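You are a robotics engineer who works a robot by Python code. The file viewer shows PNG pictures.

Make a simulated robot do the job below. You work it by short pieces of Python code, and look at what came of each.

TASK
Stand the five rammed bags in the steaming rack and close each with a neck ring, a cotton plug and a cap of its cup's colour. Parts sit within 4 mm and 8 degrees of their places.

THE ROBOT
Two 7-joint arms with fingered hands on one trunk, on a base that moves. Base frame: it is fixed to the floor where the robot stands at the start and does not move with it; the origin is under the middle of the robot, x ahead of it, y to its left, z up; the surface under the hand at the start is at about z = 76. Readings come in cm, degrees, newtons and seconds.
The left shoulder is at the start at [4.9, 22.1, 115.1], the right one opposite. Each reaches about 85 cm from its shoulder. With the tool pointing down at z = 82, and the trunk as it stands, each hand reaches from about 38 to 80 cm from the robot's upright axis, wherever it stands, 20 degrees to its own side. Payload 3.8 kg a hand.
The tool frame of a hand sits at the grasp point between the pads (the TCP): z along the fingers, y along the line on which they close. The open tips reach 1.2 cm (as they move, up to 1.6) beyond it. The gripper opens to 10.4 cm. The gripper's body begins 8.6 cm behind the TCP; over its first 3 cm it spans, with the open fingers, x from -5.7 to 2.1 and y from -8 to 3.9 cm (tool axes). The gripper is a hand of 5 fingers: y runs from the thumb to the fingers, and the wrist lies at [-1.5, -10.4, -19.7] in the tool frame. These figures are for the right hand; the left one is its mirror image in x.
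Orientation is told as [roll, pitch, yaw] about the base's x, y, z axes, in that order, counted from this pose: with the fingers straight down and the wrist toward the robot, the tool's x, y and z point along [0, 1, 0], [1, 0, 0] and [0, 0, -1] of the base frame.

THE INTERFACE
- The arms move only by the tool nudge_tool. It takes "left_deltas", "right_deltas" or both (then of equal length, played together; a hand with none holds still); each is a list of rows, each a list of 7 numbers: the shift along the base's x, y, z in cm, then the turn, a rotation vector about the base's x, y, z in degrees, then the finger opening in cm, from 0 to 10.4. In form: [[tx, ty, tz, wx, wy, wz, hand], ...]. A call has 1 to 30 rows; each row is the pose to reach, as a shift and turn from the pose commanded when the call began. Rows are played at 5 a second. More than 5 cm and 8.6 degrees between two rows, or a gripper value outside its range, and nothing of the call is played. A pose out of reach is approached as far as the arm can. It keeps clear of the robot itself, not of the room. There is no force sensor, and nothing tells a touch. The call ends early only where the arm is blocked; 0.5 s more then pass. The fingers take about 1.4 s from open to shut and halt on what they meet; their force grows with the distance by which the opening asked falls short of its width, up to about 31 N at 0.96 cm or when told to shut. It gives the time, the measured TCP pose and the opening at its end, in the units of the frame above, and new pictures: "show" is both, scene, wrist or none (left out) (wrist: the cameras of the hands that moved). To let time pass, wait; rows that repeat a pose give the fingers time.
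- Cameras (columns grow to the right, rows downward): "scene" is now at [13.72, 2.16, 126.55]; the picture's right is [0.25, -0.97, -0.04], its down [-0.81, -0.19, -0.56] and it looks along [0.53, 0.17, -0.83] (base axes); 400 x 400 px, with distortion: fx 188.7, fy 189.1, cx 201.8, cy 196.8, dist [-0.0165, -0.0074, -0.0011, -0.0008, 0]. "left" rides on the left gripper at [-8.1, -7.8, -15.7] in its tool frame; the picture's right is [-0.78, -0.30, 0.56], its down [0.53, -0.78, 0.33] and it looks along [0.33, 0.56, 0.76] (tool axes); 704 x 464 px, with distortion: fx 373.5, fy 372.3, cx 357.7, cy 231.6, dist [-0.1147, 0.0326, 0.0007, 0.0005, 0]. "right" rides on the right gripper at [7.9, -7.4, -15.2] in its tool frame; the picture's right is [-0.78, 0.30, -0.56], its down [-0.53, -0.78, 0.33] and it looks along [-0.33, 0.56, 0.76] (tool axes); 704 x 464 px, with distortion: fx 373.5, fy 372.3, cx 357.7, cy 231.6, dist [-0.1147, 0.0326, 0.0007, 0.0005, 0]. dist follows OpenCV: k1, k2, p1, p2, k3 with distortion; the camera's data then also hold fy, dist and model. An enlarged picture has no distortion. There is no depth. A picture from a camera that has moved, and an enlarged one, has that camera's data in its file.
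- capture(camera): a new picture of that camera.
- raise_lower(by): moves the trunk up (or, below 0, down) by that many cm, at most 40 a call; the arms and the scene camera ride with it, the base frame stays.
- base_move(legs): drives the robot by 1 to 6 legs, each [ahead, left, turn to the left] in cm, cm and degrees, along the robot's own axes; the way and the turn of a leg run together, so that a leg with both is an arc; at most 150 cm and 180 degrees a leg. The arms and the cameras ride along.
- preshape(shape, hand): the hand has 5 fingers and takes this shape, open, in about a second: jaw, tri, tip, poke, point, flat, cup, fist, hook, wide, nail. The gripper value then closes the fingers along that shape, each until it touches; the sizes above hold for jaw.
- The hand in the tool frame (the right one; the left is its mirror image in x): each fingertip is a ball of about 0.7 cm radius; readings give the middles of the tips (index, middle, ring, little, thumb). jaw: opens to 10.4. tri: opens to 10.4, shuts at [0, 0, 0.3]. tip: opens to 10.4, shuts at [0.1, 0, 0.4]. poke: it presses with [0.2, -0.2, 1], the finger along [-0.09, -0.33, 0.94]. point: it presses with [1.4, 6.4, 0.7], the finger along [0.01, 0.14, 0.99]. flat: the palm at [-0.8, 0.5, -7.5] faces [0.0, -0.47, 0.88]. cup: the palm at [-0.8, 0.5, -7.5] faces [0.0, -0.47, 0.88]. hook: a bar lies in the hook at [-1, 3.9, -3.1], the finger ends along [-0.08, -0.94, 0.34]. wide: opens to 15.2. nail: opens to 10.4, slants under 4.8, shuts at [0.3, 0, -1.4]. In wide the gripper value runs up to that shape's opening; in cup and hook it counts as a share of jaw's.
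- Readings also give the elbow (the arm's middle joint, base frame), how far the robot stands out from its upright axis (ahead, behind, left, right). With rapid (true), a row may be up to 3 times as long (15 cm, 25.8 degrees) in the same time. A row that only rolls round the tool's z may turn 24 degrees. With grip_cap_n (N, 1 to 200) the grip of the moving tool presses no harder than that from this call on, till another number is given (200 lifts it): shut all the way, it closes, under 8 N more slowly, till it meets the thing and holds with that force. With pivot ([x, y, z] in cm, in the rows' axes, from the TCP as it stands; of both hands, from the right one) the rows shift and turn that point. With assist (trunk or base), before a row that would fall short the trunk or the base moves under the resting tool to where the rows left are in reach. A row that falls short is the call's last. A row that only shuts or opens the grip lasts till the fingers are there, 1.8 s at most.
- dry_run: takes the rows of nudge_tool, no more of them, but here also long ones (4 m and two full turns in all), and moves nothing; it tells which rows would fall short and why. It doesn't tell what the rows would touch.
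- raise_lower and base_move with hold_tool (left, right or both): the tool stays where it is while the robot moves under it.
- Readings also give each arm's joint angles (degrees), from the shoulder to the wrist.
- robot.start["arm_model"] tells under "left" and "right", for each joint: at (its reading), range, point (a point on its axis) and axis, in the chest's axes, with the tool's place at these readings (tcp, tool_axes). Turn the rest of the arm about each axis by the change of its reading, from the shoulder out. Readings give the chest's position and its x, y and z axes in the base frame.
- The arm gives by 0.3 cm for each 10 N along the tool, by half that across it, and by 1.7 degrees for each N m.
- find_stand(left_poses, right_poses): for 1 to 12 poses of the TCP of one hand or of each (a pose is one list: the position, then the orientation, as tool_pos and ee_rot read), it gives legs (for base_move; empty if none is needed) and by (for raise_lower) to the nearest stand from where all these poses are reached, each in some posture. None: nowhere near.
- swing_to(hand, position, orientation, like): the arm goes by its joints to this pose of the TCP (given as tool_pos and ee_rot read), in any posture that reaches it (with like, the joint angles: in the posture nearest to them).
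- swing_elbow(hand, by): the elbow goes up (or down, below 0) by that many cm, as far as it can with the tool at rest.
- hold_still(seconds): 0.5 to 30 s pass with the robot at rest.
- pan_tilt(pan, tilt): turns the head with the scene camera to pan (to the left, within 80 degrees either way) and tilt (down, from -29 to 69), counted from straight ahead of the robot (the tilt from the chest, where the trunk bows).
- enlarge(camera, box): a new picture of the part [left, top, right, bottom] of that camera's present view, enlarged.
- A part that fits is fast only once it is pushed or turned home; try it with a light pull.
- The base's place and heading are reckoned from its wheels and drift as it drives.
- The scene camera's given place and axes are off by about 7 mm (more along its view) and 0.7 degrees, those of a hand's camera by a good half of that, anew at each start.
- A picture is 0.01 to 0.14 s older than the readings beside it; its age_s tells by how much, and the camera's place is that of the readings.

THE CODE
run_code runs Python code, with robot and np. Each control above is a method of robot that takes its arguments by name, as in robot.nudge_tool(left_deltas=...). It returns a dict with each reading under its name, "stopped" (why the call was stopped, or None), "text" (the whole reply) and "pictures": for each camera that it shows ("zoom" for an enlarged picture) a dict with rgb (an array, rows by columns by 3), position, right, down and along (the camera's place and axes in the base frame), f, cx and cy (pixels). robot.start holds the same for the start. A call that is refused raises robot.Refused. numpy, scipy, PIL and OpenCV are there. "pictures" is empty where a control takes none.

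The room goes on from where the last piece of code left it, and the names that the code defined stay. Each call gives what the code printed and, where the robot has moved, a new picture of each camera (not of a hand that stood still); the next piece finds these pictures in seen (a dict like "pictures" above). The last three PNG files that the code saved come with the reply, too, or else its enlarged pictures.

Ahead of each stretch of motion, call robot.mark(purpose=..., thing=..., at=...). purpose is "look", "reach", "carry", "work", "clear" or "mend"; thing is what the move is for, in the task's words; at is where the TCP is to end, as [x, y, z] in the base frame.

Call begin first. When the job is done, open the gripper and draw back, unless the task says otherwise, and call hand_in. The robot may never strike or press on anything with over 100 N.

Request:
begin()

```text
The code runs in /workdir/runs/start0.
time: 0.0
left_tool_pos: [48.64, 27.09, 101.49]
left_ee_rot: [0.0, 0.1, 0.0]
left_finger_gap: 10.35
left_shape: jaw
left_fingertips: [[-0.59, 5.74, 0.31], [1.12, 5.88, 0.34], [2.83, 5.98, -0.06], [4.36, 5.68, -1.95], [0.03, -5.87, 0.17]]
left_joint angles: [38.4, 27.8, 0.6, 124.3, 30.5, -113.9, 16.2]
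left_elbow: [20.66, 35.81, 94.22]
right_tool_pos: [47.71, -12.11, 108.68]
right_ee_rot: [0.0, 0.0, 0.0]
right_finger_gap: 10.38
right_shape: jaw
right_fingertips: [[0.6, 5.76, 0.29], [-1.05, 5.91, 0.38], [-2.74, 5.87, 0.0], [-4.3, 5.72, -1.94], [0.03, -5.87, 0.16]]
right_joint angles: [73.6, 34.4, -38.8, 120.7, 49.4, -115.2, 54.1]
right_elbow: [28.81, -37.2, 107.31]
trunk travel left (down, up): [-22.8, 22.8]
robot x, y, heading: [-0.1, 0.14, -0.2]
stands out: [56.2, 31.6, 42.7, 44.4]
chest position: [1.12, -0.02, 115.58]
chest axes: [[0.9906, 0.0, -0.137], [0.0, 1.0, 0.0], [0.137, 0.0, 0.9906]]
head pan, tilt: [14.9, 48.4]
at 0 s; pictures: scene, right, left
```

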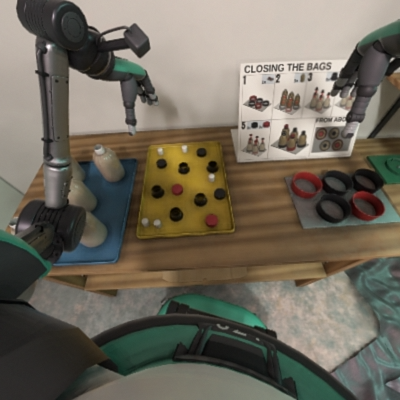

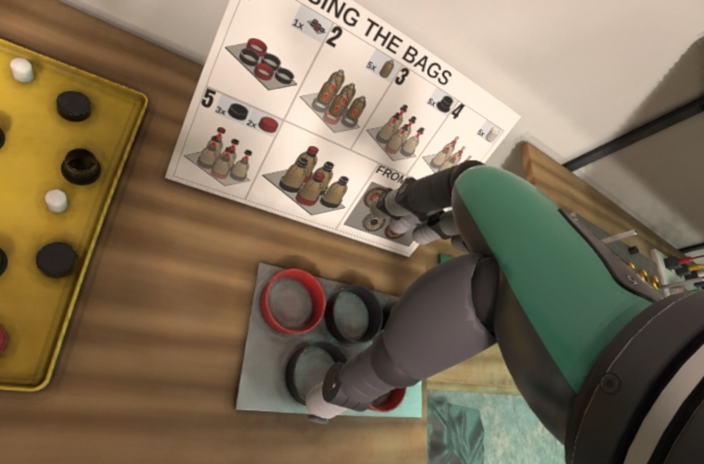

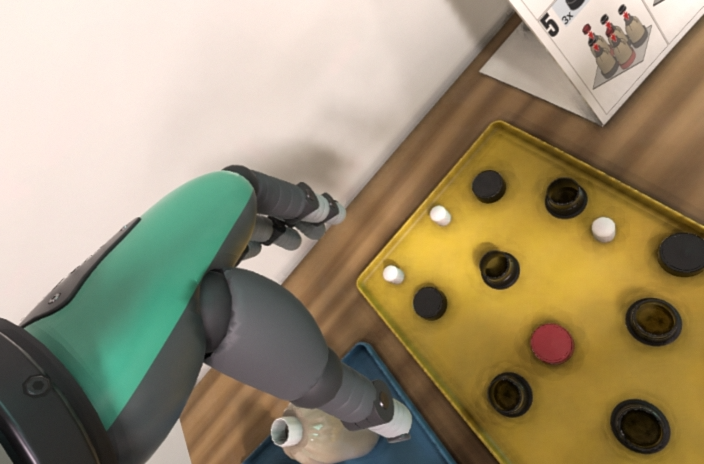

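```python
from PIL import Image
import cv2
print(robot.start.keys())
print(robot.start['arm_model'])
def save(p,name):
    Image.fromarray(np.asarray(p['rgb']).astype(np.uint8)).save(name)
r=robot.enlarge(camera='right',box=[160,0,530,270]); save(r['pictures']['zoom'],'a.png'); print(r['text'])
r=robot.enlarge(camera='scene',box=[230,50,370,170]); save(r['pictures']['zoom'],'b.png')
r=robot.enlarge(camera='scene',box=[10,120,160,280]); save(r['pictures']['zoom'],'c.png')
print({k:v for k,v in r['pictures']['zoom'].items() if k!='rgb'})
```

```text
dict_keys(['stopped', 'text', 'time', 'left_tool_pos', 'left_ee_rot', 'left_finger_gap', 'left_shape', 'left_fingertips', 'left_joint angles', 'left_elbow', 'right_tool_pos', 'right_ee_rot', 'right_finger_gap', 'right_shape', 'right_fingertips', 'right_joint angles', 'right_elbow', 'trunk travel left (down, up)', 'robot x, y, heading', 'stands out', 'chest position', 'chest axes', 'head pan, tilt', 'pictures', 'arm_model'])
{'left': {'at': [38.37, 27.78, 0.57, 124.28, 30.52, -113.93, 16.21], 'range': [[-66.0, 170.0], [-23.0, 147.0], [-147.0, 147.0], [2.0, 144.0], [-164.0, 164.0], [-115.0, 115.0], [-172.0, 172.0]], 'point': [[3.97, 15.21, 0.02], [3.97, 22.11, 0.02], [8.78, 26.19, -6.05], [22.32, 35.75, -18.38], [28.49, 34.22, -9.52], [35.98, 28.53, 10.7], [39.86, 28.53, 6.81]], 'axis': [[0.0, -1.0, 0.0], [0.7838, 0.0, 0.621], [-0.5494, -0.4661, 0.6935], [0.2973, -0.8847, -0.3592], [-0.3358, 0.2552, -0.9067], [-0.1978, -0.9602, -0.1971], [-0.7056, -0.0001, 0.7086]], 'slides': [False, False, False, False, False, False, False], 'tcp': [49.03, 27.03, -7.4], 'tool_axes': [[0.0, 1.0, 0.0001], [0.9906, 0.0, 0.137], [0.137, 0.0001, -0.9906]]}, 'right': {'at': [73.64, 34.39, -38.84, 120.72, 49.44, -115.17, 54.13], 'range': [[-66.0, 170.0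], [-23.0, 147.0], [-147.0, 147.0], [2.0, 144.0], [-164.0, 164.0], [-115.0, 115.0], [-172.0, 172.0]], 'point': [[3.97, -15.21, 0.02], [3.97, -22.11, 0.02], [10.9, -27.06, -2.01], [28.75, -37.08, -4.84], [32.4, -30.03, 2.63], [34.1, -13.68, 17.7], [37.98, -13.68, 13.8]], 'axis': [[0.0, -1.0, 0.0], [-0.2814, 0.0, -0.9596], [0.7919, -0.5648, -0.2322], [-0.2457, -0.6428, 0.7256], [0.0761, 0.7334, 0.6755], [0.5743, -0.5861, 0.5716], [0.7054, -0.0001, -0.7088]], 'slides': [False, False, False, False, False, False, False], 'tcp': [47.14, -12.18, -0.41], 'tool_axes': [[0.0002, 1.0, 0.0], [0.9906, -0.0002, 0.1367], [0.1367, 0.0, -0.9906]]}}
1.59 times; it has an f, cx and cy of its own
{'position': array([ 13.72,   2.16, 126.55]), 'right': array([ 0.2548, -0.9663, -0.0352]), 'down': array([-0.8071, -0.1925, -0.5582]), 'along': array([ 0.5326,  0.1707, -0.829 ]), 'f': 457.4, 'cx': 491.0, 'cy': 191.0, 'age_s': 0.07}
at 0 s; pictures: a.png, b.png, c.png
```

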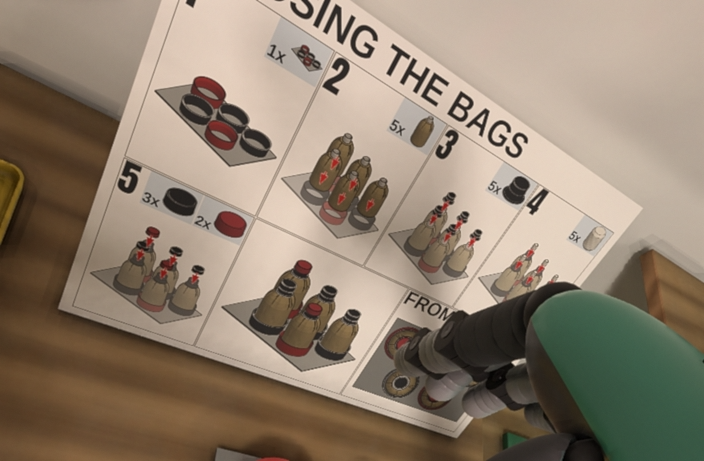

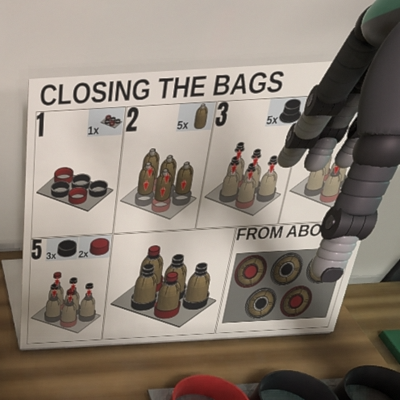

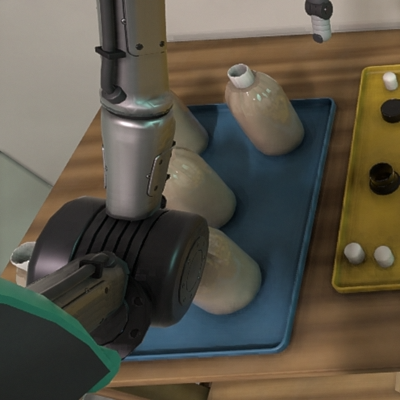

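```python
r=robot.enlarge(camera='right',box=[340,60,460,180]); save(r['pictures']['zoom'],'a.png')
r=robot.enlarge(camera='right',box=[400,90,520,190]); save(r['pictures']['zoom'],'b.png')
r=robot.enlarge(camera='right',box=[165,80,365,230]); save(r['pictures']['zoom'],'c.png')
```

```text
at 0 s; pictures: a.png, b.png, c.png
```

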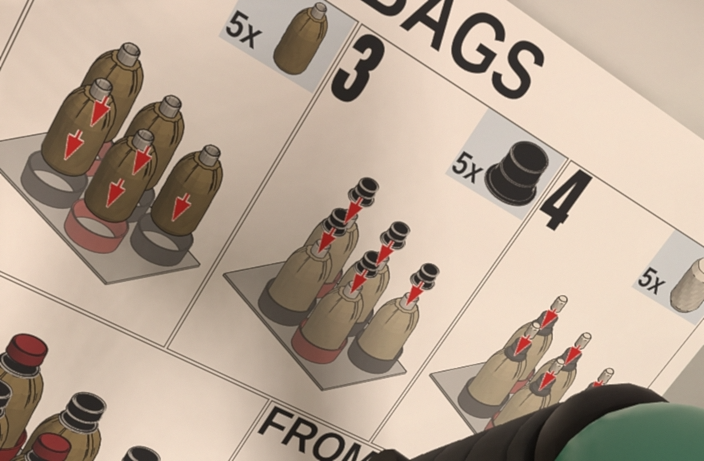

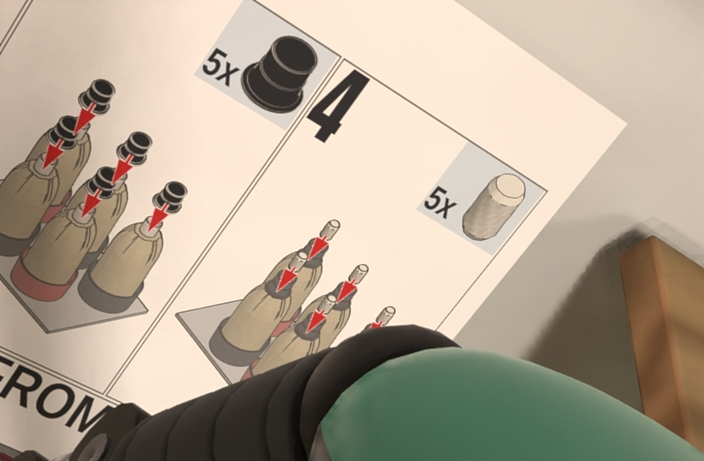

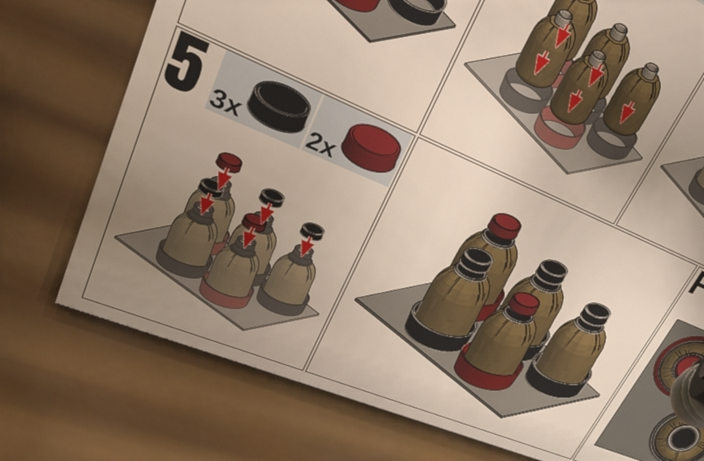

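```python
r=robot.enlarge(camera='scene',box=[130,135,240,245]); save(r['pictures']['zoom'],'a.png'); Z1=r['pictures']['zoom']
r=robot.enlarge(camera='scene',box=[280,140,400,260]); save(r['pictures']['zoom'],'b.png'); Z2=r['pictures']['zoom']
r=robot.enlarge(camera='left',box=[370,150,704,464]); save(r['pictures']['zoom'],'c.png'); Z3=r['pictures']['zoom']
```

```text
at 0 s; pictures: a.png, b.png, c.png
```

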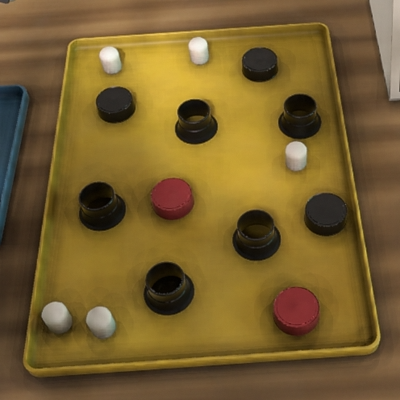

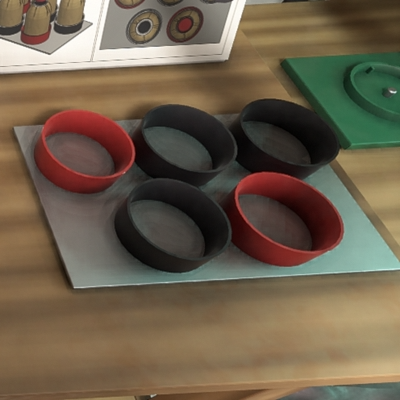

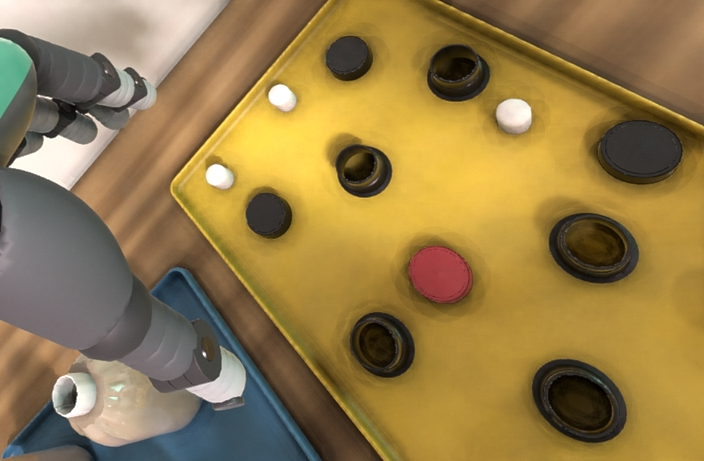

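```python
S0=robot.start['pictures']
for k,p in S0.items(): print(k,{a:b for a,b in p.items() if a!='rgb'})
def ray(p,u,v):
    if 'dist' in p and p['dist'] is not None:
        K=np.array([[p['f'],0,p['cx']],[0,p.get('fy',p['f']),p['cy']],[0,0,1.]])
        x,y=cv2.undistortPoints(np.array([[[u,v]]],float),K,np.array(p['dist'],float))[0,0]
    else:
        x,y=(u-p['cx'])/p['f'],(v-p['cy'])/p.get('fy',p['f'])
    d=x*np.array(p['right'])+y*np.array(p['down'])+np.array(p['along'])
    return np.array(p['position'],float),d/np.linalg.norm(d)
def hit(p,u,v,z):
    o,d=ray(p,u,v); return o+d*(z-o[2])/d[2]
def proj(p,X):
    X=np.atleast_2d(np.array(X,float))-np.array(p['position'])
    c=np.stack([X@np.array(p['right']),X@np.array(p['down']),X@np.array(p['along'])],1)
    x,y=c[:,0]/c[:,2],c[:,1]/c[:,2]
    if 'dist' in p and p['dist'] is not None:
        k1,k2,p1,p2,k3=p['dist']; r2=x*x+y*y; g=1+k1*r2+k2*r2**2+k3*r2**3
        x,y=x*g+2*p1*x*y+p2*(r2+2*x*x), y*g+p1*(r2+2*y*y)+2*p2*x*y
    return np.stack([p['f']*x+p['cx'],p.get('fy',p['f'])*y+p['cy']],1)
def tri(*obs):
    A=np.zeros((3,3));b=np.zeros(3);R=[]
    for p,u,v in obs:
        o,d=ray(p,u,v);M=np.eye(3)-np.outer(d,d);A+=M;b+=M@o;R.append((o,M))
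    X=np.linalg.solve(A,b)
    return X,[round(float(np.linalg.norm(M@(X-o))),2) for o,M in R]
np.set_printoptions(precision=2,suppress=True,linewidth=160)
pairs={'plugA':((109,53),(217,175)),'plugB':((198,44),(281,96)),'plugC':((296,149),(514,115)),'capK1':((115,100),(267,214)),'capK2':((260,60),(348,55)),'capK3':((326,209),(642,148)),'capR1':((172,194),(440,272)),
'ring1':((193,110),(359,163)),'ring2':((300,105),(455,64)),'ring3':((97,195),(378,340)),'ring4':((256,223),(596,243)),'ring5':((166,277),(583,402))}
for k,(a,b) in pairs.items(): print(k,*tri((Z1,*a),(Z3,*b)))
for n,(u,v) in dict(r1=(86,142),k2=(188,136),k3=(290,129),k4=(178,215),r5=(288,211)).items(): print(n,hit(Z2,u,v,79))
print(tri((S0['scene'],99,149),(S0['left'],286,431)))
print(tri((Z2,86,142),(S0['right'],293,300)),tri((Z2,188,136),(S0['right'],354,314)))
print(tri((Z2,74,287),(S0['right'],237,409)),tri((Z2,13,127),(S0['right'],259,263)))
```

```text
scene {'position': array([ 13.72,   2.16, 126.55]), 'right': array([ 0.2548, -0.9663, -0.0352]), 'down': array([-0.8071, -0.1925, -0.5582]), 'along': array([ 0.5326,  0.1707, -0.829 ]), 'f': 188.7, 'cx': 201.8, 'cy': 196.8, 'fy': 189.1, 'dist': array([-0.0165, -0.0074, -0.0011, -0.0008,  0.    ]), 'model': 'radial', 'age_s': 0.07}
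right {'position': array([ 40.2 ,  -4.14, 123.84]), 'right': array([ 0.2978, -0.7759,  0.5562]), 'down': array([-0.7767, -0.5356, -0.3314]), 'along': array([ 0.555 , -0.3332, -0.7622]), 'f': 373.5, 'cx': 357.7, 'cy': 231.6, 'fy': 372.3, 'dist': array([-0.1147,  0.0326,  0.0007,  0.0005,  0.    ]), 'model': 'radial', 'age_s': 0.079}
left {'position': array([ 40.89,  18.79, 117.08]), 'right': array([-0.2957, -0.7774, -0.5552]), 'down': array([-0.7763,  0.5342, -0.3346]), 'along': array([ 0.5567,  0.3321, -0.7614]), 'f': 373.5, 'cx': 357.7, 'cy': 231.6, 'fy': 372.3, 'dist': array([-0.1147,  0.0326,  0.0007,  0.0005,  0.    ]), 'model': 'radial', 'age_s': 0.069}
plugA [60.88 32.83 79.  ] [0.44, 0.44]
plugB [64.75 24.55 78.29] [0.43, 0.43]
plugC [53.35 11.37 78.14] [0.36, 0.36]
capK1 [55.87 30.45 77.8 ] [0.43, 0.43]
capK2 [65.39 17.98 76.84] [0.32, 0.32]
capK3 [48.    7.28 77.44] [0.2, 0.2]
capR1 [46.37 21.12 77.52] [0.32, 0.32]
ring1 [55.43 21.87 78.8 ] [0.27, 0.27]
ring2 [58.78 12.17 78.22] [0.29, 0.29]
ring3 [43.89 26.88 78.95] [0.19, 0.19]
ring4 [44.24 12.71 78.75] [0.34, 0.34]
ring5 [37.46 18.33 78.95] [0.29, 0.29]
r1 [ 57.39 -18.93  79.  ]
k2 [ 60.44 -28.64  79.  ]
k3 [ 63.63 -38.37  79.  ]
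k4 [ 50.45 -26.55  79.  ]
r5 [ 53.18 -36.08  79.  ]
(array([47.  , 44.16, 89.51]), [0.34, 0.34])
(array([ 57.89, -18.97,  78.45]), [0.19, 0.19]) (array([ 60.41, -28.25,  78.96]), [0.36, 0.36])
(array([ 43.35, -19.09,  74.54]), [0.0, 0.0]) (array([ 61.55, -13.11,  74.9 ]), [0.02, 0.02])
at 0 s; pictures: none, as the robot has not moved
```

```python
for uv in [(100,276),(200,270),(320,262),(150,131),(300,125),(20,262),(40,165),(200,300)]: print(uv,hit(S0['scene'],*uv,75.5))
robot.mark(purpose='look',thing='rammed bags',at=[48.6,27.1,101.5])
r=robot.pan_tilt(pan=50,tilt=45); print(r['text'])
S1=r['pictures']['scene']
r=robot.enlarge(camera='scene',box=[100,110,300,310]); save(r['pictures']['zoom'],'a.png'); Z4=r['pictures']['zoom']
```

```text
(100, 276) [16.27 32.18 75.5 ]
(200, 270) [24.29  7.29 75.5 ]
(320, 262) [ 33.82 -22.72  75.5 ]
(150, 131) [74.5 43.3 75.5]
(300, 125) [ 92.23 -19.02  75.5 ]
(20, 262) [13.4  56.56 75.5 ]
(40, 165) [46.23 77.97 75.5 ]
(200, 300) [17.61  5.48 75.5 ]
time: 1.4
left_tool_pos: [48.64, 27.09, 101.49]
left_ee_rot: [0.0, 0.1, 0.0]
left_finger_gap: 10.35
left_shape: jaw
left_fingertips: [[-0.59, 5.74, 0.31], [1.12, 5.88, 0.34], [2.83, 5.98, -0.06], [4.36, 5.68, -1.95], [0.03, -5.87, 0.17]]
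left_joint angles: [38.4, 27.8, 0.6, 124.3, 30.5, -113.9, 16.2]
left_elbow: [20.66, 35.81, 94.22]
right_tool_pos: [47.7, -12.11, 108.68]
right_ee_rot: [0.0, 0.0, 0.0]
right_finger_gap: 10.38
right_shape: jaw
right_fingertips: [[0.6, 5.76, 0.29], [-1.05, 5.91, 0.38], [-2.74, 5.87, 0.0], [-4.3, 5.72, -1.94], [0.03, -5.87, 0.16]]
right_joint angles: [73.6, 34.4, -38.8, 120.7, 49.4, -115.2, 54.1]
right_elbow: [28.81, -37.2, 107.31]
trunk travel left (down, up): [-22.8, 22.8]
robot x, y, heading: [-0.1, 0.14, -0.2]
stands out: [56.2, 31.6, 42.7, 44.4]
chest position: [1.11, -0.02, 115.58]
chest axes: [[0.9906, 0.0, -0.137], [0.0, 1.0, 0.0], [0.137, 0.0, 0.9906]]
head pan, tilt: [49.9, 44.9]
at 1 s; pictures: scene, a.png
```

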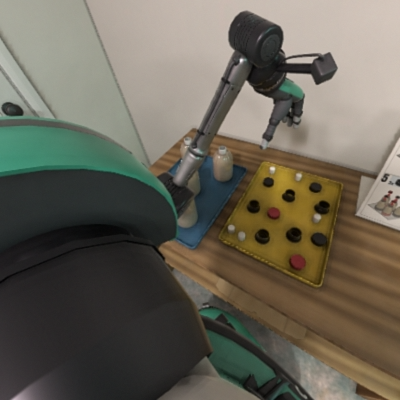

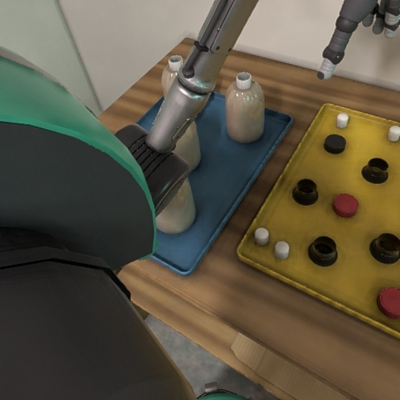

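```python
Zc=dict(S0['scene']); Zc.update(f=457.4,cx=491.,cy=191.,fy=457.4,dist=None)
th=np.radians(17.7); U=np.array([np.cos(th),np.sin(th),0]); V=np.array([-np.sin(th),np.cos(th),0])
def uv(X): return np.array([X@U,X@V,X[2]])
for n,X in dict(b1=hit(Z4,244,76,89.5),b1c=hit(Zc,239,72,89.5),b2=hit(Z4,176,59,89.5),b5=hit(Zc,22,253,89.5),b3base=hit(Zc,200,200,77),b4base=hit(Zc,225,285,77),b4b=hit(Z4,175,214,77),
   tray_fr=hit(Zc,290,350,76.5),tray_br=hit(Zc,335,100,76.5),tabcorner=hit(Z4,186,37,75.5)).items(): print(n,X,uv(X))
r=robot.enlarge(camera='scene',box=[195,135,245,190]); save(r['pictures']['zoom'],'a.png'); Z5=r['pictures']['zoom']
r=robot.enlarge(camera='scene',box=[220,195,290,265]); save(r['pictures']['zoom'],'b.png'); Z6=r['pictures']['zoom']
r=robot.enlarge(camera='left',box=[240,360,400,464]); save(r['pictures']['zoom'],'c.png'); Z7=r['pictures']['zoom']
print(Z5['f'],Z6['f'],Z7['f'])
```

```text
b1 [47.53 44.8  89.5 ] [58.9  28.23 89.5 ]
b1c [47.3  44.16 89.5 ] [58.49 27.69 89.5 ]
b2 [42.96 57.77 89.5 ] [58.5  41.98 89.5 ]
b5 [20.63 50.59 89.5 ] [35.03 41.93 89.5 ]
b3base [35.21 49.53 77.  ] [48.6  36.48 77.  ]
b4base [25.45 39.36 77.  ] [36.21 29.76 77.  ]
b4b [25.75 39.04 77.  ] [36.4  29.37 77.  ]
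tray_fr [20.68 28.41 76.5 ] [28.34 20.78 76.5 ]
tray_br [56.7  40.34 76.5 ] [66.29 21.19 76.5 ]
tabcorner [62.78 82.77 75.5 ] [84.97 59.77 75.5 ]
1370.7 1065.7 1494.6
at 1 s; pictures: a.png, b.png, c.png
```

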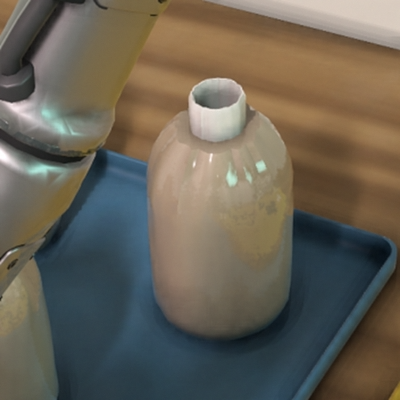

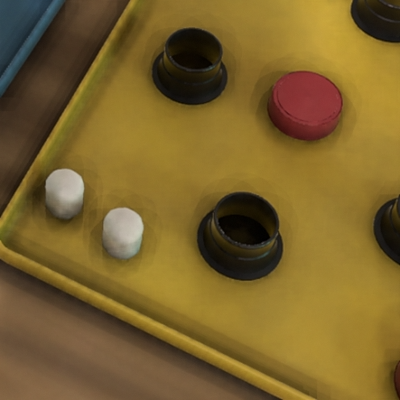

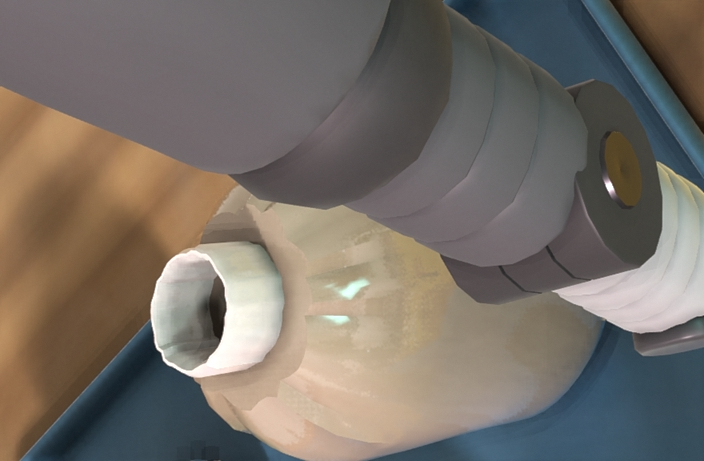

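```python
robot.mark(purpose='look',thing='steaming rack',at=[47.7,-12.1,108.7])
r=robot.pan_tilt(pan=-32,tilt=50)
S2=r['pictures']['scene']
r=robot.enlarge(camera='scene',box=[100,40,400,340]); save(r['pictures']['zoom'],'a.png'); Z8=r['pictures']['zoom']
r=robot.enlarge(camera='right',box=[220,240,440,430]); save(r['pictures']['zoom'],'b.png'); Z9=r['pictures']['zoom']
```

```text
at 3 s; pictures: scene, a.png, b.png
```

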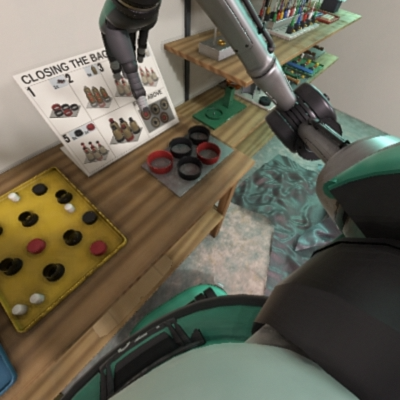

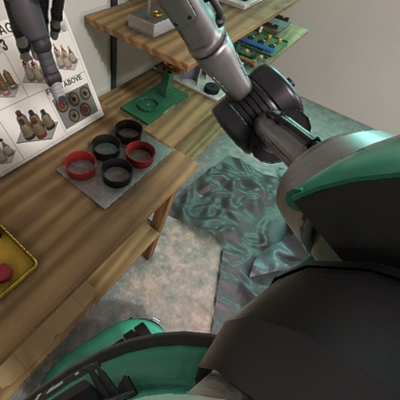

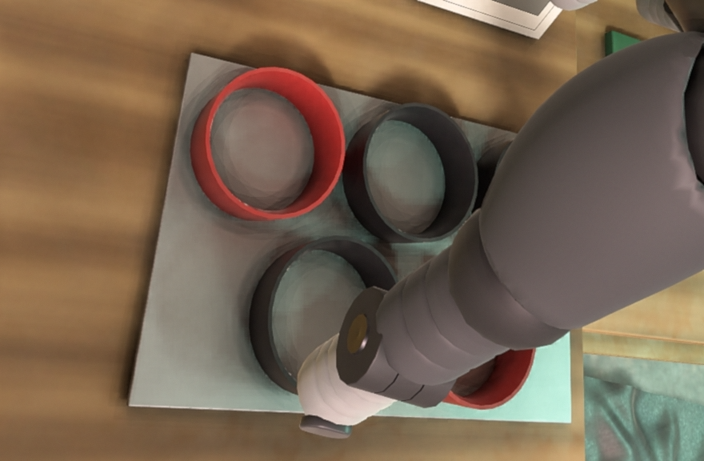

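```python
print('tarp',[uv(hit(Z8,*q,0)) for q in [(215,290),(213,330),(222,245),(170,212)]])
print('table corner',uv(hit(Z8,197,163,75.5)))
X,e=tri((Z8,85,17),(S0['right'],524,142)); print('shelf rear corner',uv(X),e); print('shelf front',uv(hit(Z8,186,68,X[2])))
print('base front',[uv(hit(Z8,*q,z)) for q in [(145,318),(165,332)] for z in (20,35)])
print('card top', uv(tri((S0['scene'],240,64),(Z8,-118,44))[0]), uv(tri((Z8,104,115),(S0['right'],411,254))[0]))
from scipy.spatial.transform import Rotation as Rot
from scipy.optimize import least_squares
AM=robot.start['arm_model']
def fk(side,q):
    m=AM[side]; R=np.eye(3); t=np.zeros(3); pts=[]
    for i in range(7):
        p=np.array(m['point'][i]); a=np.array(m['axis'][i]); a=a/np.linalg.norm(a)
        pts.append(R@p+t)
        Ri=Rot.from_rotvec(a*np.radians(q[i]-m['at'][i])).as_matrix()
        t=R@(p-Ri@p)+t; R=R@Ri
    return R@np.array(m['tcp'])+t, R@np.array(m['tool_axes']).T, pts
R0=np.array([[0,1,0],[1,0,0],[0,0,-1.]]).T
def Rtool(rpy): return Rot.from_euler('xyz',rpy,degrees=True).as_matrix()@R0
C=np.array(robot.start['chest axes']).T; c0=np.array(robot.start['chest position'])
for s in ('left','right'):
    p,R,pts=fk(s,robot.start[s+'_joint angles']); print(C@p+c0,(C@R).round(2).tolist(),C@pts[3]+c0,C@pts[5]+c0)
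def XY(u,v,z): return u*U+v*V+np.array([0,0,z])
P=[[*XY(58.5,42,89),0,0,45],[*XY(35,42,89),0,0,70],[*XY(49,-56,91),0,0,-40],[*XY(49,-56,100),0,0,-40],[*XY(68,13,77),0,0,20],[*XY(68,-3,77),0,0,10],[*XY(40,-51,91),0,0,-50]]
print(robot.find_stand(left_poses=P)['text'])
P=[[*XY(58.5,42,89),0,0,65],[*XY(35,42,89),0,0,80],[*XY(49,-56,91),0,0,-20],[*XY(49,-56,100),0,0,-20],[*XY(68,13,77),0,0,40],[*XY(68,-3,77),0,0,30],[*XY(40,-51,91),0,0,-30]]
print(robot.find_stand(right_poses=P)['text'])
```

```text
tarp [array([ -8.63, -68.26,   0.  ]), array([-17.5 , -50.48,   0.  ]), array([  1.41, -94.72,   0.  ]), array([ 38.42, -92.25,   0.  ])]
table corner [ 26.11 -62.27  75.5 ]
shelf rear corner [ 85.2  -73.64  93.79] [0.5, 0.5]
shelf front [ 42.72 -72.58  93.79]
base front [array([ 11.12, -28.67,  20.  ]), array([ 11.06, -25.75,  35.  ]), array([  1.69, -29.98,  20.  ]), array([  2.95, -26.88,  35.  ])]
card top [ 77.82 -16.34 102.39] [ 64.46 -61.06  73.12]
[ 48.69  27.04 101.58] [[-0.0, 1.0, 0.0], [1.0, 0.0, 0.0], [0.0, 0.0, -1.0]] [20.72 35.74 94.33] [ 38.21  28.52 121.28]
[ 47.77 -12.24 108.71] [[0.0, 1.0, -0.0], [1.0, -0.0, -0.0], [-0.0, -0.0, -1.0]] [ 28.93 -37.11 106.83] [ 37.34 -13.72 128.44]
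legs: [[7.5, -15.0, 0.0], [0.0, 0.0, -15.0]]
by: -10.0
legs: [[0.0, 0.0, 60.0]]
by: -10.0
at 3 s; pictures: scene
```

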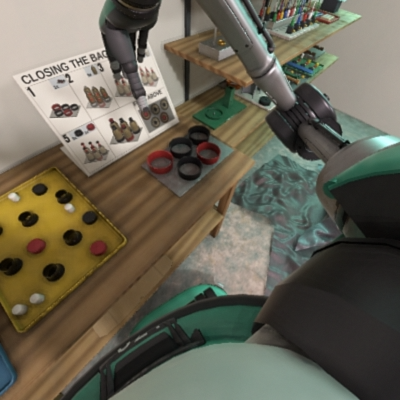

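```python
def ik(side,pos,R,Cc,cc,q0,w=0.002):
    rg=np.array(AM[side]['range']); pt=Cc.T@(np.array(pos)-cc); Rt=Cc.T@R
    q0=np.clip(q0,rg[:,0]+1,rg[:,1]-1)
    def f(q):
        p,Rr,_=fk(side,q)
        return np.r_[p-pt,20*Rot.from_matrix(Rr@Rt.T).as_rotvec(),w*(q-q0)]
    s=least_squares(f,q0,bounds=(rg[:,0],rg[:,1]))
    p,Rr,pts=fk(side,s.x)
    return s.x,np.linalg.norm(s.fun[:6]),Cc@pts[3]+cc
T={'b2':(58.5,42,88.5,50),'b1':(58.5,28,88.5,45),'b5':(35,42,88.5,70),'b4':(35.5,29,88.5,60),'k3':(49,-56,92,-35),'k3h':(49,-56,106,-35),'r5':(40,-51,92,-35),'k4':(40,-41,106,-30),'r1':(49,-35,92,-20),'plA':(68,13,77,20),'cK2':(68,-3,77,10),'plD':(36,15,77,30),'cR2':(36,-5,77,0),'ring5':(41,6,77,20)}
for va,dz,bow in [(-22,8,5),(-22,14,3)]:
    cc=XY(0,va,0)+np.array([0.5,0,115.6+dz]); Cc=Rot.from_euler('y',bow,degrees=True).as_matrix()
    print(va,dz)
    for k,(u,v,z,yw) in T.items():
        q,e,el=ik('left',XY(u,v,z),Rtool([0,0,yw]),Cc,cc,np.array([40,25,0,90,30,-70,10.]))
        print(k,q.round(0),round(e,2),uv(el).round(0))
```

```text
-22 8
b2 [ 12.  49.  41.  58.  29. -62.  -1.] 0.0 [ 22.  18. 106.]
b1 [  6.  32.  40.  89.  19. -73.   9.] 0.0 [ 19.  13. 100.]
b5 [ -9.  17.  77. 103.  18. -78.   1.] 0.0 [ 9. 10. 97.]
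b4 [-14.   1.  68. 126.  18. -81.   3.] 0.0 [ 4.  3. 95.]
k3 [ 50. -18. -38.  61.  11. -69.   9.] 0.0 [ 28. -19. 106.]
k3h [ 63. -19. -36.  65.  16. -85.  11.] 0.0 [ 31. -20. 111.]
r5 [ 36.  -7. -48.  91.   8. -81.  18.] 0.0 [ 25. -13. 100.]
k4 [  45.    2.  -41.  116.   20. -107.   25.] 0.0 [ 30.  -9. 102.]
r1 [ 28.  12. -34. 108.  13. -85.  19.] 0.0 [25. -2. 98.]
plA [ 21.  34.   8.  63.  31. -50.  -1.] 0.0 [ 25.  11. 101.]
cK2 [ 24.  26.  -4.  71.  21. -53.   7.] 0.0 [26.  6. 99.]
plD [-35.  -3.  41. 124.  27. -53.  -7.] 0.0 [ -5.   3. 100.]
cR2 [-41.  14.   9. 132.  13. -50.   4.] 0.0 [ -4.  10. 102.]
ring5 [  1.  94. -56. 124.  -7. -44. 115.] 0.01 [ 21.  25. 123.]
-22 14
b2 [ 10.  49.  34.  48.  34. -51.  -2.] 0.0 [ 23.  18. 112.]
b1 [  2.  31.  37.  82.  19. -63.  10.] 0.0 [ 18.  13. 105.]
b5 [-14.  14.  73.  97.  19. -67.   4.] 0.0 [  7.   9. 103.]
b4 [-20.  -2.  63. 119.  17. -69.   4.] 0.0 [  2.   2. 102.]
k3 [ 45. -19. -38.  53.   8. -60.   8.] 0.0 [ 26. -19. 111.]
k3h [ 55. -18. -38.  65.  14. -79.  11.] 0.0 [ 29. -19. 114.]
r5 [ 29.  -7. -48.  86.   5. -72.  17.] 0.0 [ 23. -12. 104.]
k4 [ 35.   5. -43. 116.  15. -99.  23.] 0.0 [ 28.  -7. 106.]
r1 [ 21.  12. -34. 103.  10. -75.  18.] 0.0 [ 23.  -2. 103.]
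plA [ 24.  32.   4.  47.  33. -39.  -7.] 0.0 [ 27.   9. 107.]
cK2 [ 24.  23.  -6.  58.  21. -43.   4.] 0.0 [ 26.   4. 105.]
plD [-38.   1.  36. 113.  26. -42.  -4.] 0.0 [ -5.   5. 106.]
cR2 [-40.  14.   5. 120.  11. -40.   5.] 0.0 [ -3.  10. 107.]
ring5 [-33.   7.  22. 113.  16. -45.   4.] 0.0 [ -2.   6. 104.]
at 3 s; pictures: none, as the robot has not moved
```

```python
def camtool(side,st):
    p=st['pictures'][side]; Rt=Rtool(st[side+'_ee_rot']); t=np.array(st[side+'_tool_pos'])
    Rc=np.array([p['right'],p['down'],p['along']]).T
    return Rt.T@Rc, Rt.T@(p['position']-t)
RcR,tcR=camtool('right',robot.start); RcL,tcL=camtool('left',robot.start)
print(tcR,tcL)
def fakecam(side,pos,R):
    Rc,tc=(RcR,tcR) if side=='right' else (RcL,tcL)
    p={k:v for k,v in S0[side].items() if k!='rgb'}; M=R@Rc
    p.update(position=np.array(pos)+R@tc,right=M[:,0],down=M[:,1],along=M[:,2]); return p
cc=XY(0,-22,0)+np.array([0.5,0,124.6]); Cc=Rot.from_euler('y',5,degrees=True).as_matrix()
necks=np.array([XY(49,-35.5,90),XY(49,-45.7,90),XY(49,-55.9,90),XY(40,-40.6,90),XY(40,-50.5,90)])
qs=np.array(robot.start['right_joint angles']); rg=np.array(AM['right']['range'])
def ev(q):
    p,R,pts=fk('right',q); p=Cc@p+cc; R=Cc@R; cam=fakecam('right',p,R); return p,R,cam,proj(cam,necks),Cc@pts[3]+cc
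def f(q):
    p,R,cam,px,el=ev(q); m=px.mean(0); c=uv(cam['position']); t=uv(p)
    return np.r_[(m-[185,235])/15,(c-[14,-76,109])/2,max(0,t[0]-27),max(0,t[1]+68),max(0,96-t[2]),(q-qs)/60,np.maximum(0,np.abs(q[5])-100)/3]
s=least_squares(f,np.array([10,40,0,110,30,-60,30.]),bounds=(rg[:,0]+8,rg[:,1]-8))
p,R,cam,px,el=ev(s.x); print(s.x,uv(p),uv(cam['position']),px,uv(el)); rpy=Rot.from_matrix(R@R0.T).as_euler('xyz',degrees=True); print(p,rpy,Rot.from_matrix(R@R0.T).as_rotvec(degrees=True))
PR,RR,QR=p,R,s.x
```

```text
[  7.97  -7.51 -15.16] [ -8.3   -7.78 -15.58]
[  -4.63   11.67   51.92  107.25   78.62 -100.1    21.7 ] [ 22.07 -67.95  95.6 ] [ 14.13 -76.27 110.34] [[142.72 259.27]
 [183.29 214.68]
 [232.85 161.71]
 [163.56 296.38]
 [212.14 249.07]] [ -7.73 -51.35  96.23]
[ 41.69 -58.02  95.6 ] [ 68.65  20.24 -13.07] [ 69.9    9.97 -23.5 ]
at 3 s; pictures: none, as the robot has not moved
```

```python
robot.mark(purpose='reach',thing='rammed bags',at=[55.3,6.1,110.5])
r=robot.raise_lower(by=9); print(r['text'])
r=robot.base_move(legs=[[6.6,-21.0,0]]); print(r['text'])
r=robot.pan_tilt(pan=12,tilt=54); ST=r; S3=r['pictures']['scene']
```

```text
time: 5.1
left_tool_pos: [48.54, 27.01, 110.41]
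left_ee_rot: [-0.4, -0.1, 0.1]
left_finger_gap: 10.35
left_shape: jaw
left_fingertips: [[-0.59, 5.74, 0.31], [1.12, 5.88, 0.34], [2.83, 5.98, -0.06], [4.36, 5.68, -1.95], [0.03, -5.87, 0.17]]
left_joint angles: [35.5, 31.4, -3.4, 119.3, 33.0, -108.6, 18.7]
left_elbow: [18.59, 36.83, 105.12]
right_tool_pos: [47.81, -12.28, 117.59]
right_ee_rot: [-0.1, 0.3, 0.0]
right_finger_gap: 10.38
right_shape: jaw
right_fingertips: [[0.6, 5.76, 0.29], [-1.05, 5.91, 0.38], [-2.74, 5.87, 0.0], [-4.3, 5.72, -1.94], [0.03, -5.87, 0.16]]
right_joint angles: [65.7, 29.8, -35.8, 115.9, 43.2, -115.2, 48.1]
right_elbow: [27.0, -35.16, 114.91]
trunk travel left (down, up): [-31.8, 13.8]
robot x, y, heading: [-0.1, 0.14, -0.2]
stands out: [56.2, 31.6, 44.4, 42.5]
chest position: [-1.46, -0.12, 124.62]
chest axes: [[0.9986, 0.0, -0.052], [0.0, 1.0, 0.0], [0.052, 0.0, 0.9986]]
head pan, tilt: [-32.0, 50.0]
time: 7.2
left_tool_pos: [54.98, 6.05, 110.48]
left_ee_rot: [0.1, 0.0, 0.2]
left_finger_gap: 10.35
left_shape: jaw
left_fingertips: [[-0.59, 5.74, 0.31], [1.12, 5.88, 0.34], [2.83, 5.98, -0.06], [4.36, 5.68, -1.95], [0.03, -5.87, 0.17]]
left_joint angles: [35.8, 31.5, -3.7, 119.2, 32.9, -108.7, 18.6]
left_elbow: [24.75, 16.18, 105.31]
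right_tool_pos: [54.3, -33.14, 117.53]
right_ee_rot: [0.2, -0.1, 0.4]
right_finger_gap: 10.38
right_shape: jaw
right_fingertips: [[0.6, 5.76, 0.29], [-1.05, 5.91, 0.38], [-2.74, 5.87, 0.0], [-4.3, 5.72, -1.94], [0.03, -5.87, 0.16]]
right_joint angles: [65.7, 29.9, -35.9, 116.1, 43.0, -115.0, 48.2]
right_elbow: [33.72, -56.1, 114.83]
trunk travel left (down, up): [-31.9, 13.8]
robot x, y, heading: [6.7, -20.74, 0.3]
stands out: [56.3, 37.4, 44.3, 42.7]
chest position: [5.17, -21.36, 124.78]
chest axes: [[0.9986, 0.0058, -0.0523], [-0.0057, 1.0, 0.0018], [0.0523, -0.0015, 0.9986]]
head pan, tilt: [-32.0, 50.0]
at 9 s; pictures: scene, right, left
```

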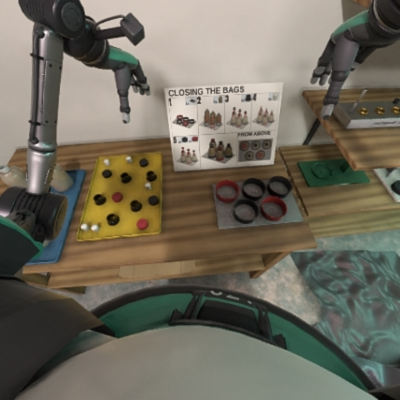

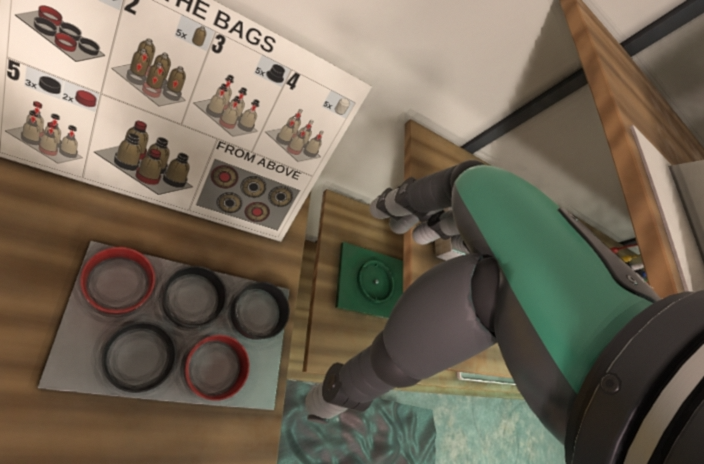

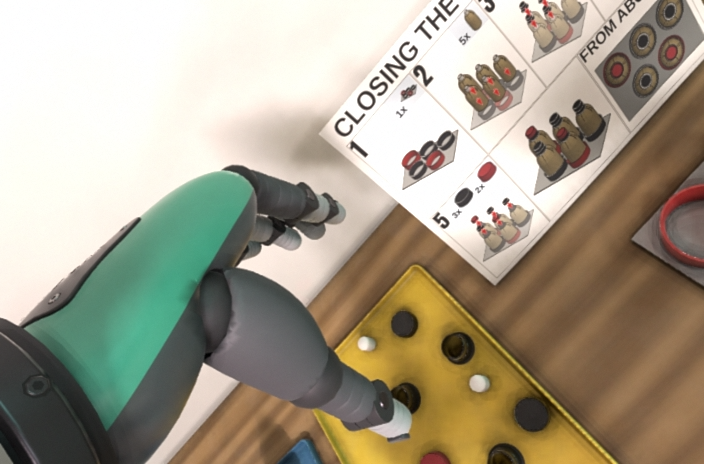

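```python
print(ST['text'])
def zoom(cam,box,name=None):
    box=[int(round(b)) for b in box]
    p=robot.enlarge(camera=cam,box=box)['pictures']['zoom']; p['cam']=cam
    if name: save(p,name)
    return p
V3={k:dict(v,cam=k) for k,v in seen.items()}
ZRr=zoom('right',[30,230,310,420],'a.png')
ZRs=zoom('scene',[205,150,305,250],'b.png')
zc=zoom('right',[180,130,320,240],'c.png')
ZTs=zoom('scene',[70,145,170,245]); ZTl=zoom('left',[310,255,630,464])
for k,p in V3.items(): print(k,p['position'],p['right'],p['along'])
```

```text
time: 8.7
left_tool_pos: [54.95, 6.37, 110.5]
left_ee_rot: [0.0, -0.1, 0.5]
left_finger_gap: 10.35
left_shape: jaw
left_fingertips: [[-0.59, 5.74, 0.31], [1.12, 5.88, 0.34], [2.83, 5.98, -0.06], [4.36, 5.68, -1.95], [0.03, -5.87, 0.17]]
left_joint angles: [35.8, 31.5, -3.7, 119.2, 32.9, -108.7, 18.6]
left_elbow: [24.75, 16.18, 105.31]
right_tool_pos: [54.17, -32.93, 117.68]
right_ee_rot: [0.1, -0.2, 0.4]
right_finger_gap: 10.38
right_shape: jaw
right_fingertips: [[0.6, 5.76, 0.29], [-1.05, 5.91, 0.38], [-2.74, 5.87, 0.0], [-4.3, 5.72, -1.94], [0.03, -5.87, 0.16]]
right_joint angles: [65.7, 29.9, -35.9, 116.1, 43.0, -115.1, 48.2]
right_elbow: [33.67, -56.06, 114.83]
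trunk travel left (down, up): [-31.9, 13.8]
robot x, y, heading: [6.68, -20.69, 0.3]
stands out: [56.2, 37.4, 44.4, 42.5]
chest position: [4.96, -21.04, 124.79]
chest axes: [[0.9986, 0.0059, -0.0517], [-0.0059, 1.0, -0.0001], [0.0517, 0.0004, 0.9987]]
head pan, tilt: [12.0, 54.1]
scene [ 16.2  -19.36 136.  ] [ 0.21 -0.98 -0.01] [ 0.53  0.13 -0.84]
right [ 46.71 -24.95 132.82] [ 0.3  -0.78  0.56] [ 0.56 -0.33 -0.76]
left [ 47.1   -1.77 126.18] [-0.29 -0.78 -0.56] [ 0.56  0.34 -0.76]
at 9 s; pictures: a.png, b.png, c.png
```

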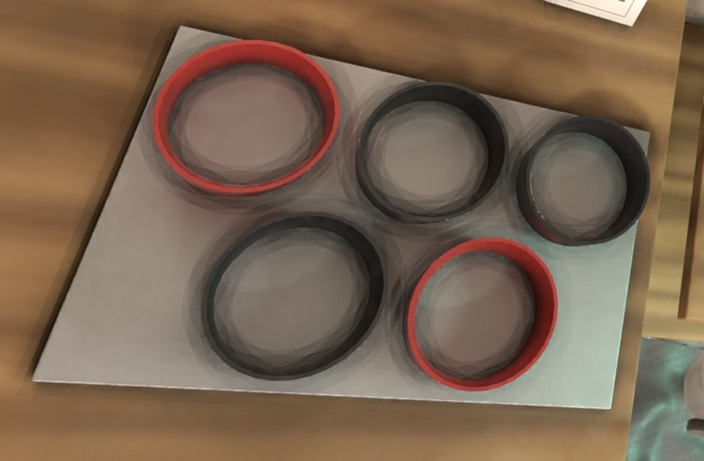

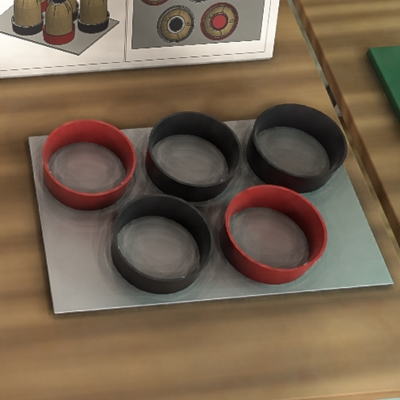

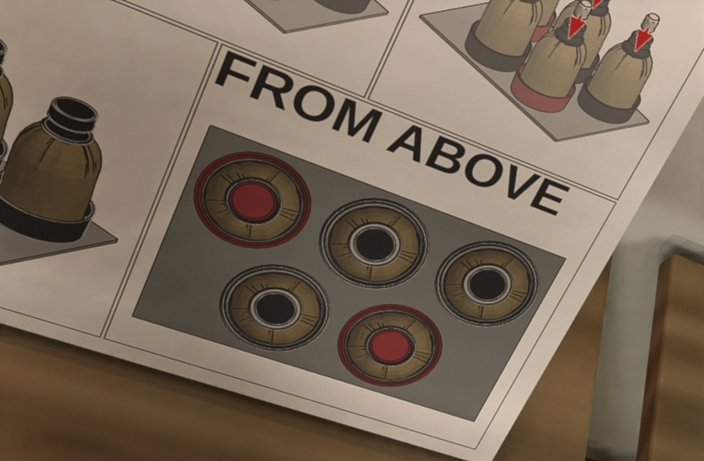

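```python
import time
OBJ={'plugA':(60.9,32.8),'plugB':(64.75,24.55),'plugC':(53.35,11.4),'capK1':(55.9,30.45),'capK2':(65.4,18),'capK3':(48,7.3),'capR1':(46.4,21.1),'ring1':(55.4,21.9),'ring2':(58.8,12.2),'ring3':(43.9,26.9),'ring4':(44.2,12.7),'ring5':(37.5,18.3)}
OBJ['plugD']=tuple(hit(Z1,56,313,78.5)[:2]);OBJ['plugE']=tuple(hit(Z1,100,318,78.5)[:2]);OBJ['capR2']=tuple(hit(Z1,297,307,77.3)[:2])
for n,(u,v) in dict(cupr1=(86,142),cupk2=(188,136),cupk3=(290,129),cupk4=(178,215),cupr5=(288,211)).items(): OBJ[n]=tuple(hit(Z2,u,v,78.6)[:2])
SIZE={'plug':2.6,'capK':3.2,'capR':3.2,'ring':3.3,'cupr':5.8,'cupk':5.8,'neck':2.6}
WH={'scene':(400,400),'left':(704,464),'right':(704,464)}
def zoomat(cam,P,X,rad,name=None):
    c=proj(P,X)[0]; dep=(np.array(X)-P['position'])@P['along']
    W,H=WH[cam]
    if dep<3 or not(0<c[0]<W and 0<c[1]<H): return None
    d=np.linalg.norm(np.array(X)-P['position'])
    h=max(P['f']*rad*d/dep**2,H/12); w=h*W/H
    h=min(h,H/2); w=min(w,W/2)
    cx=np.clip(c[0],w,W-w); cy=np.clip(c[1],h,H-h)
    return zoom(cam,[cx-w,cy-h,cx+w,cy+h],name)
t0=time.time()
ZV3={}
for cam in ('scene','left','right'):
    for n,xy in OBJ.items():
        p=zoomat(cam,V3[cam],[*xy,77.5],SIZE[n[:4]])
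        if p is not None: ZV3[cam,n]=p
print(time.time()-t0,list(ZV3))
def sheet(ps,name,cols=4,w=352):
    ims=[np.asarray(p['rgb'] if isinstance(p,dict) else p).astype(np.uint8) for p in ps]
    ims=[cv2.resize(i,(w,int(w*i.shape[0]/i.shape[1])),interpolation=cv2.INTER_AREA) for i in ims]
    rows=[]
    for k in range(0,len(ims),cols):
        r=ims[k:k+cols]; h=max(i.shape[0] for i in r)
        row=np.zeros((h,w*cols,3),np.uint8)
        for j,i in enumerate(r): row[:i.shape[0],j*w:(j+1)*w]=i
        rows.append(row)
    Image.fromarray(np.vstack(rows)).save(name)
sheet([p for (c,n),p in ZV3.items() if c=='scene'],'a.png',5,260)
sheet([p for (c,n),p in ZV3.items() if c!='scene'],'b.png',4,330)
```

```text
27.585447788238525 [('scene', 'plugA'), ('scene', 'plugB'), ('scene', 'plugC'), ('scene', 'capK1'), ('scene', 'capK2'), ('scene', 'capK3'), ('scene', 'capR1'), ('scene', 'ring1'), ('scene', 'ring2'), ('scene', 'ring3'), ('scene', 'ring4'), ('scene', 'ring5'), ('scene', 'plugD'), ('scene', 'plugE'), ('scene', 'capR2'), ('scene', 'cupr1'), ('scene', 'cupk2'), ('scene', 'cupk3'), ('scene', 'cupk4'), ('scene', 'cupr5'), ('left', 'plugA'), ('left', 'plugB'), ('left', 'plugC'), ('left', 'capK1'), ('left', 'capK2'), ('left', 'capK3'), ('left', 'capR1'), ('left', 'ring1'), ('left', 'ring2'), ('left', 'ring4'), ('right', 'cupr1'), ('right', 'cupk2'), ('right', 'cupk3'), ('right', 'cupk4'), ('right', 'cupr5')]
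at 9 s; pictures: a.png, b.png
```

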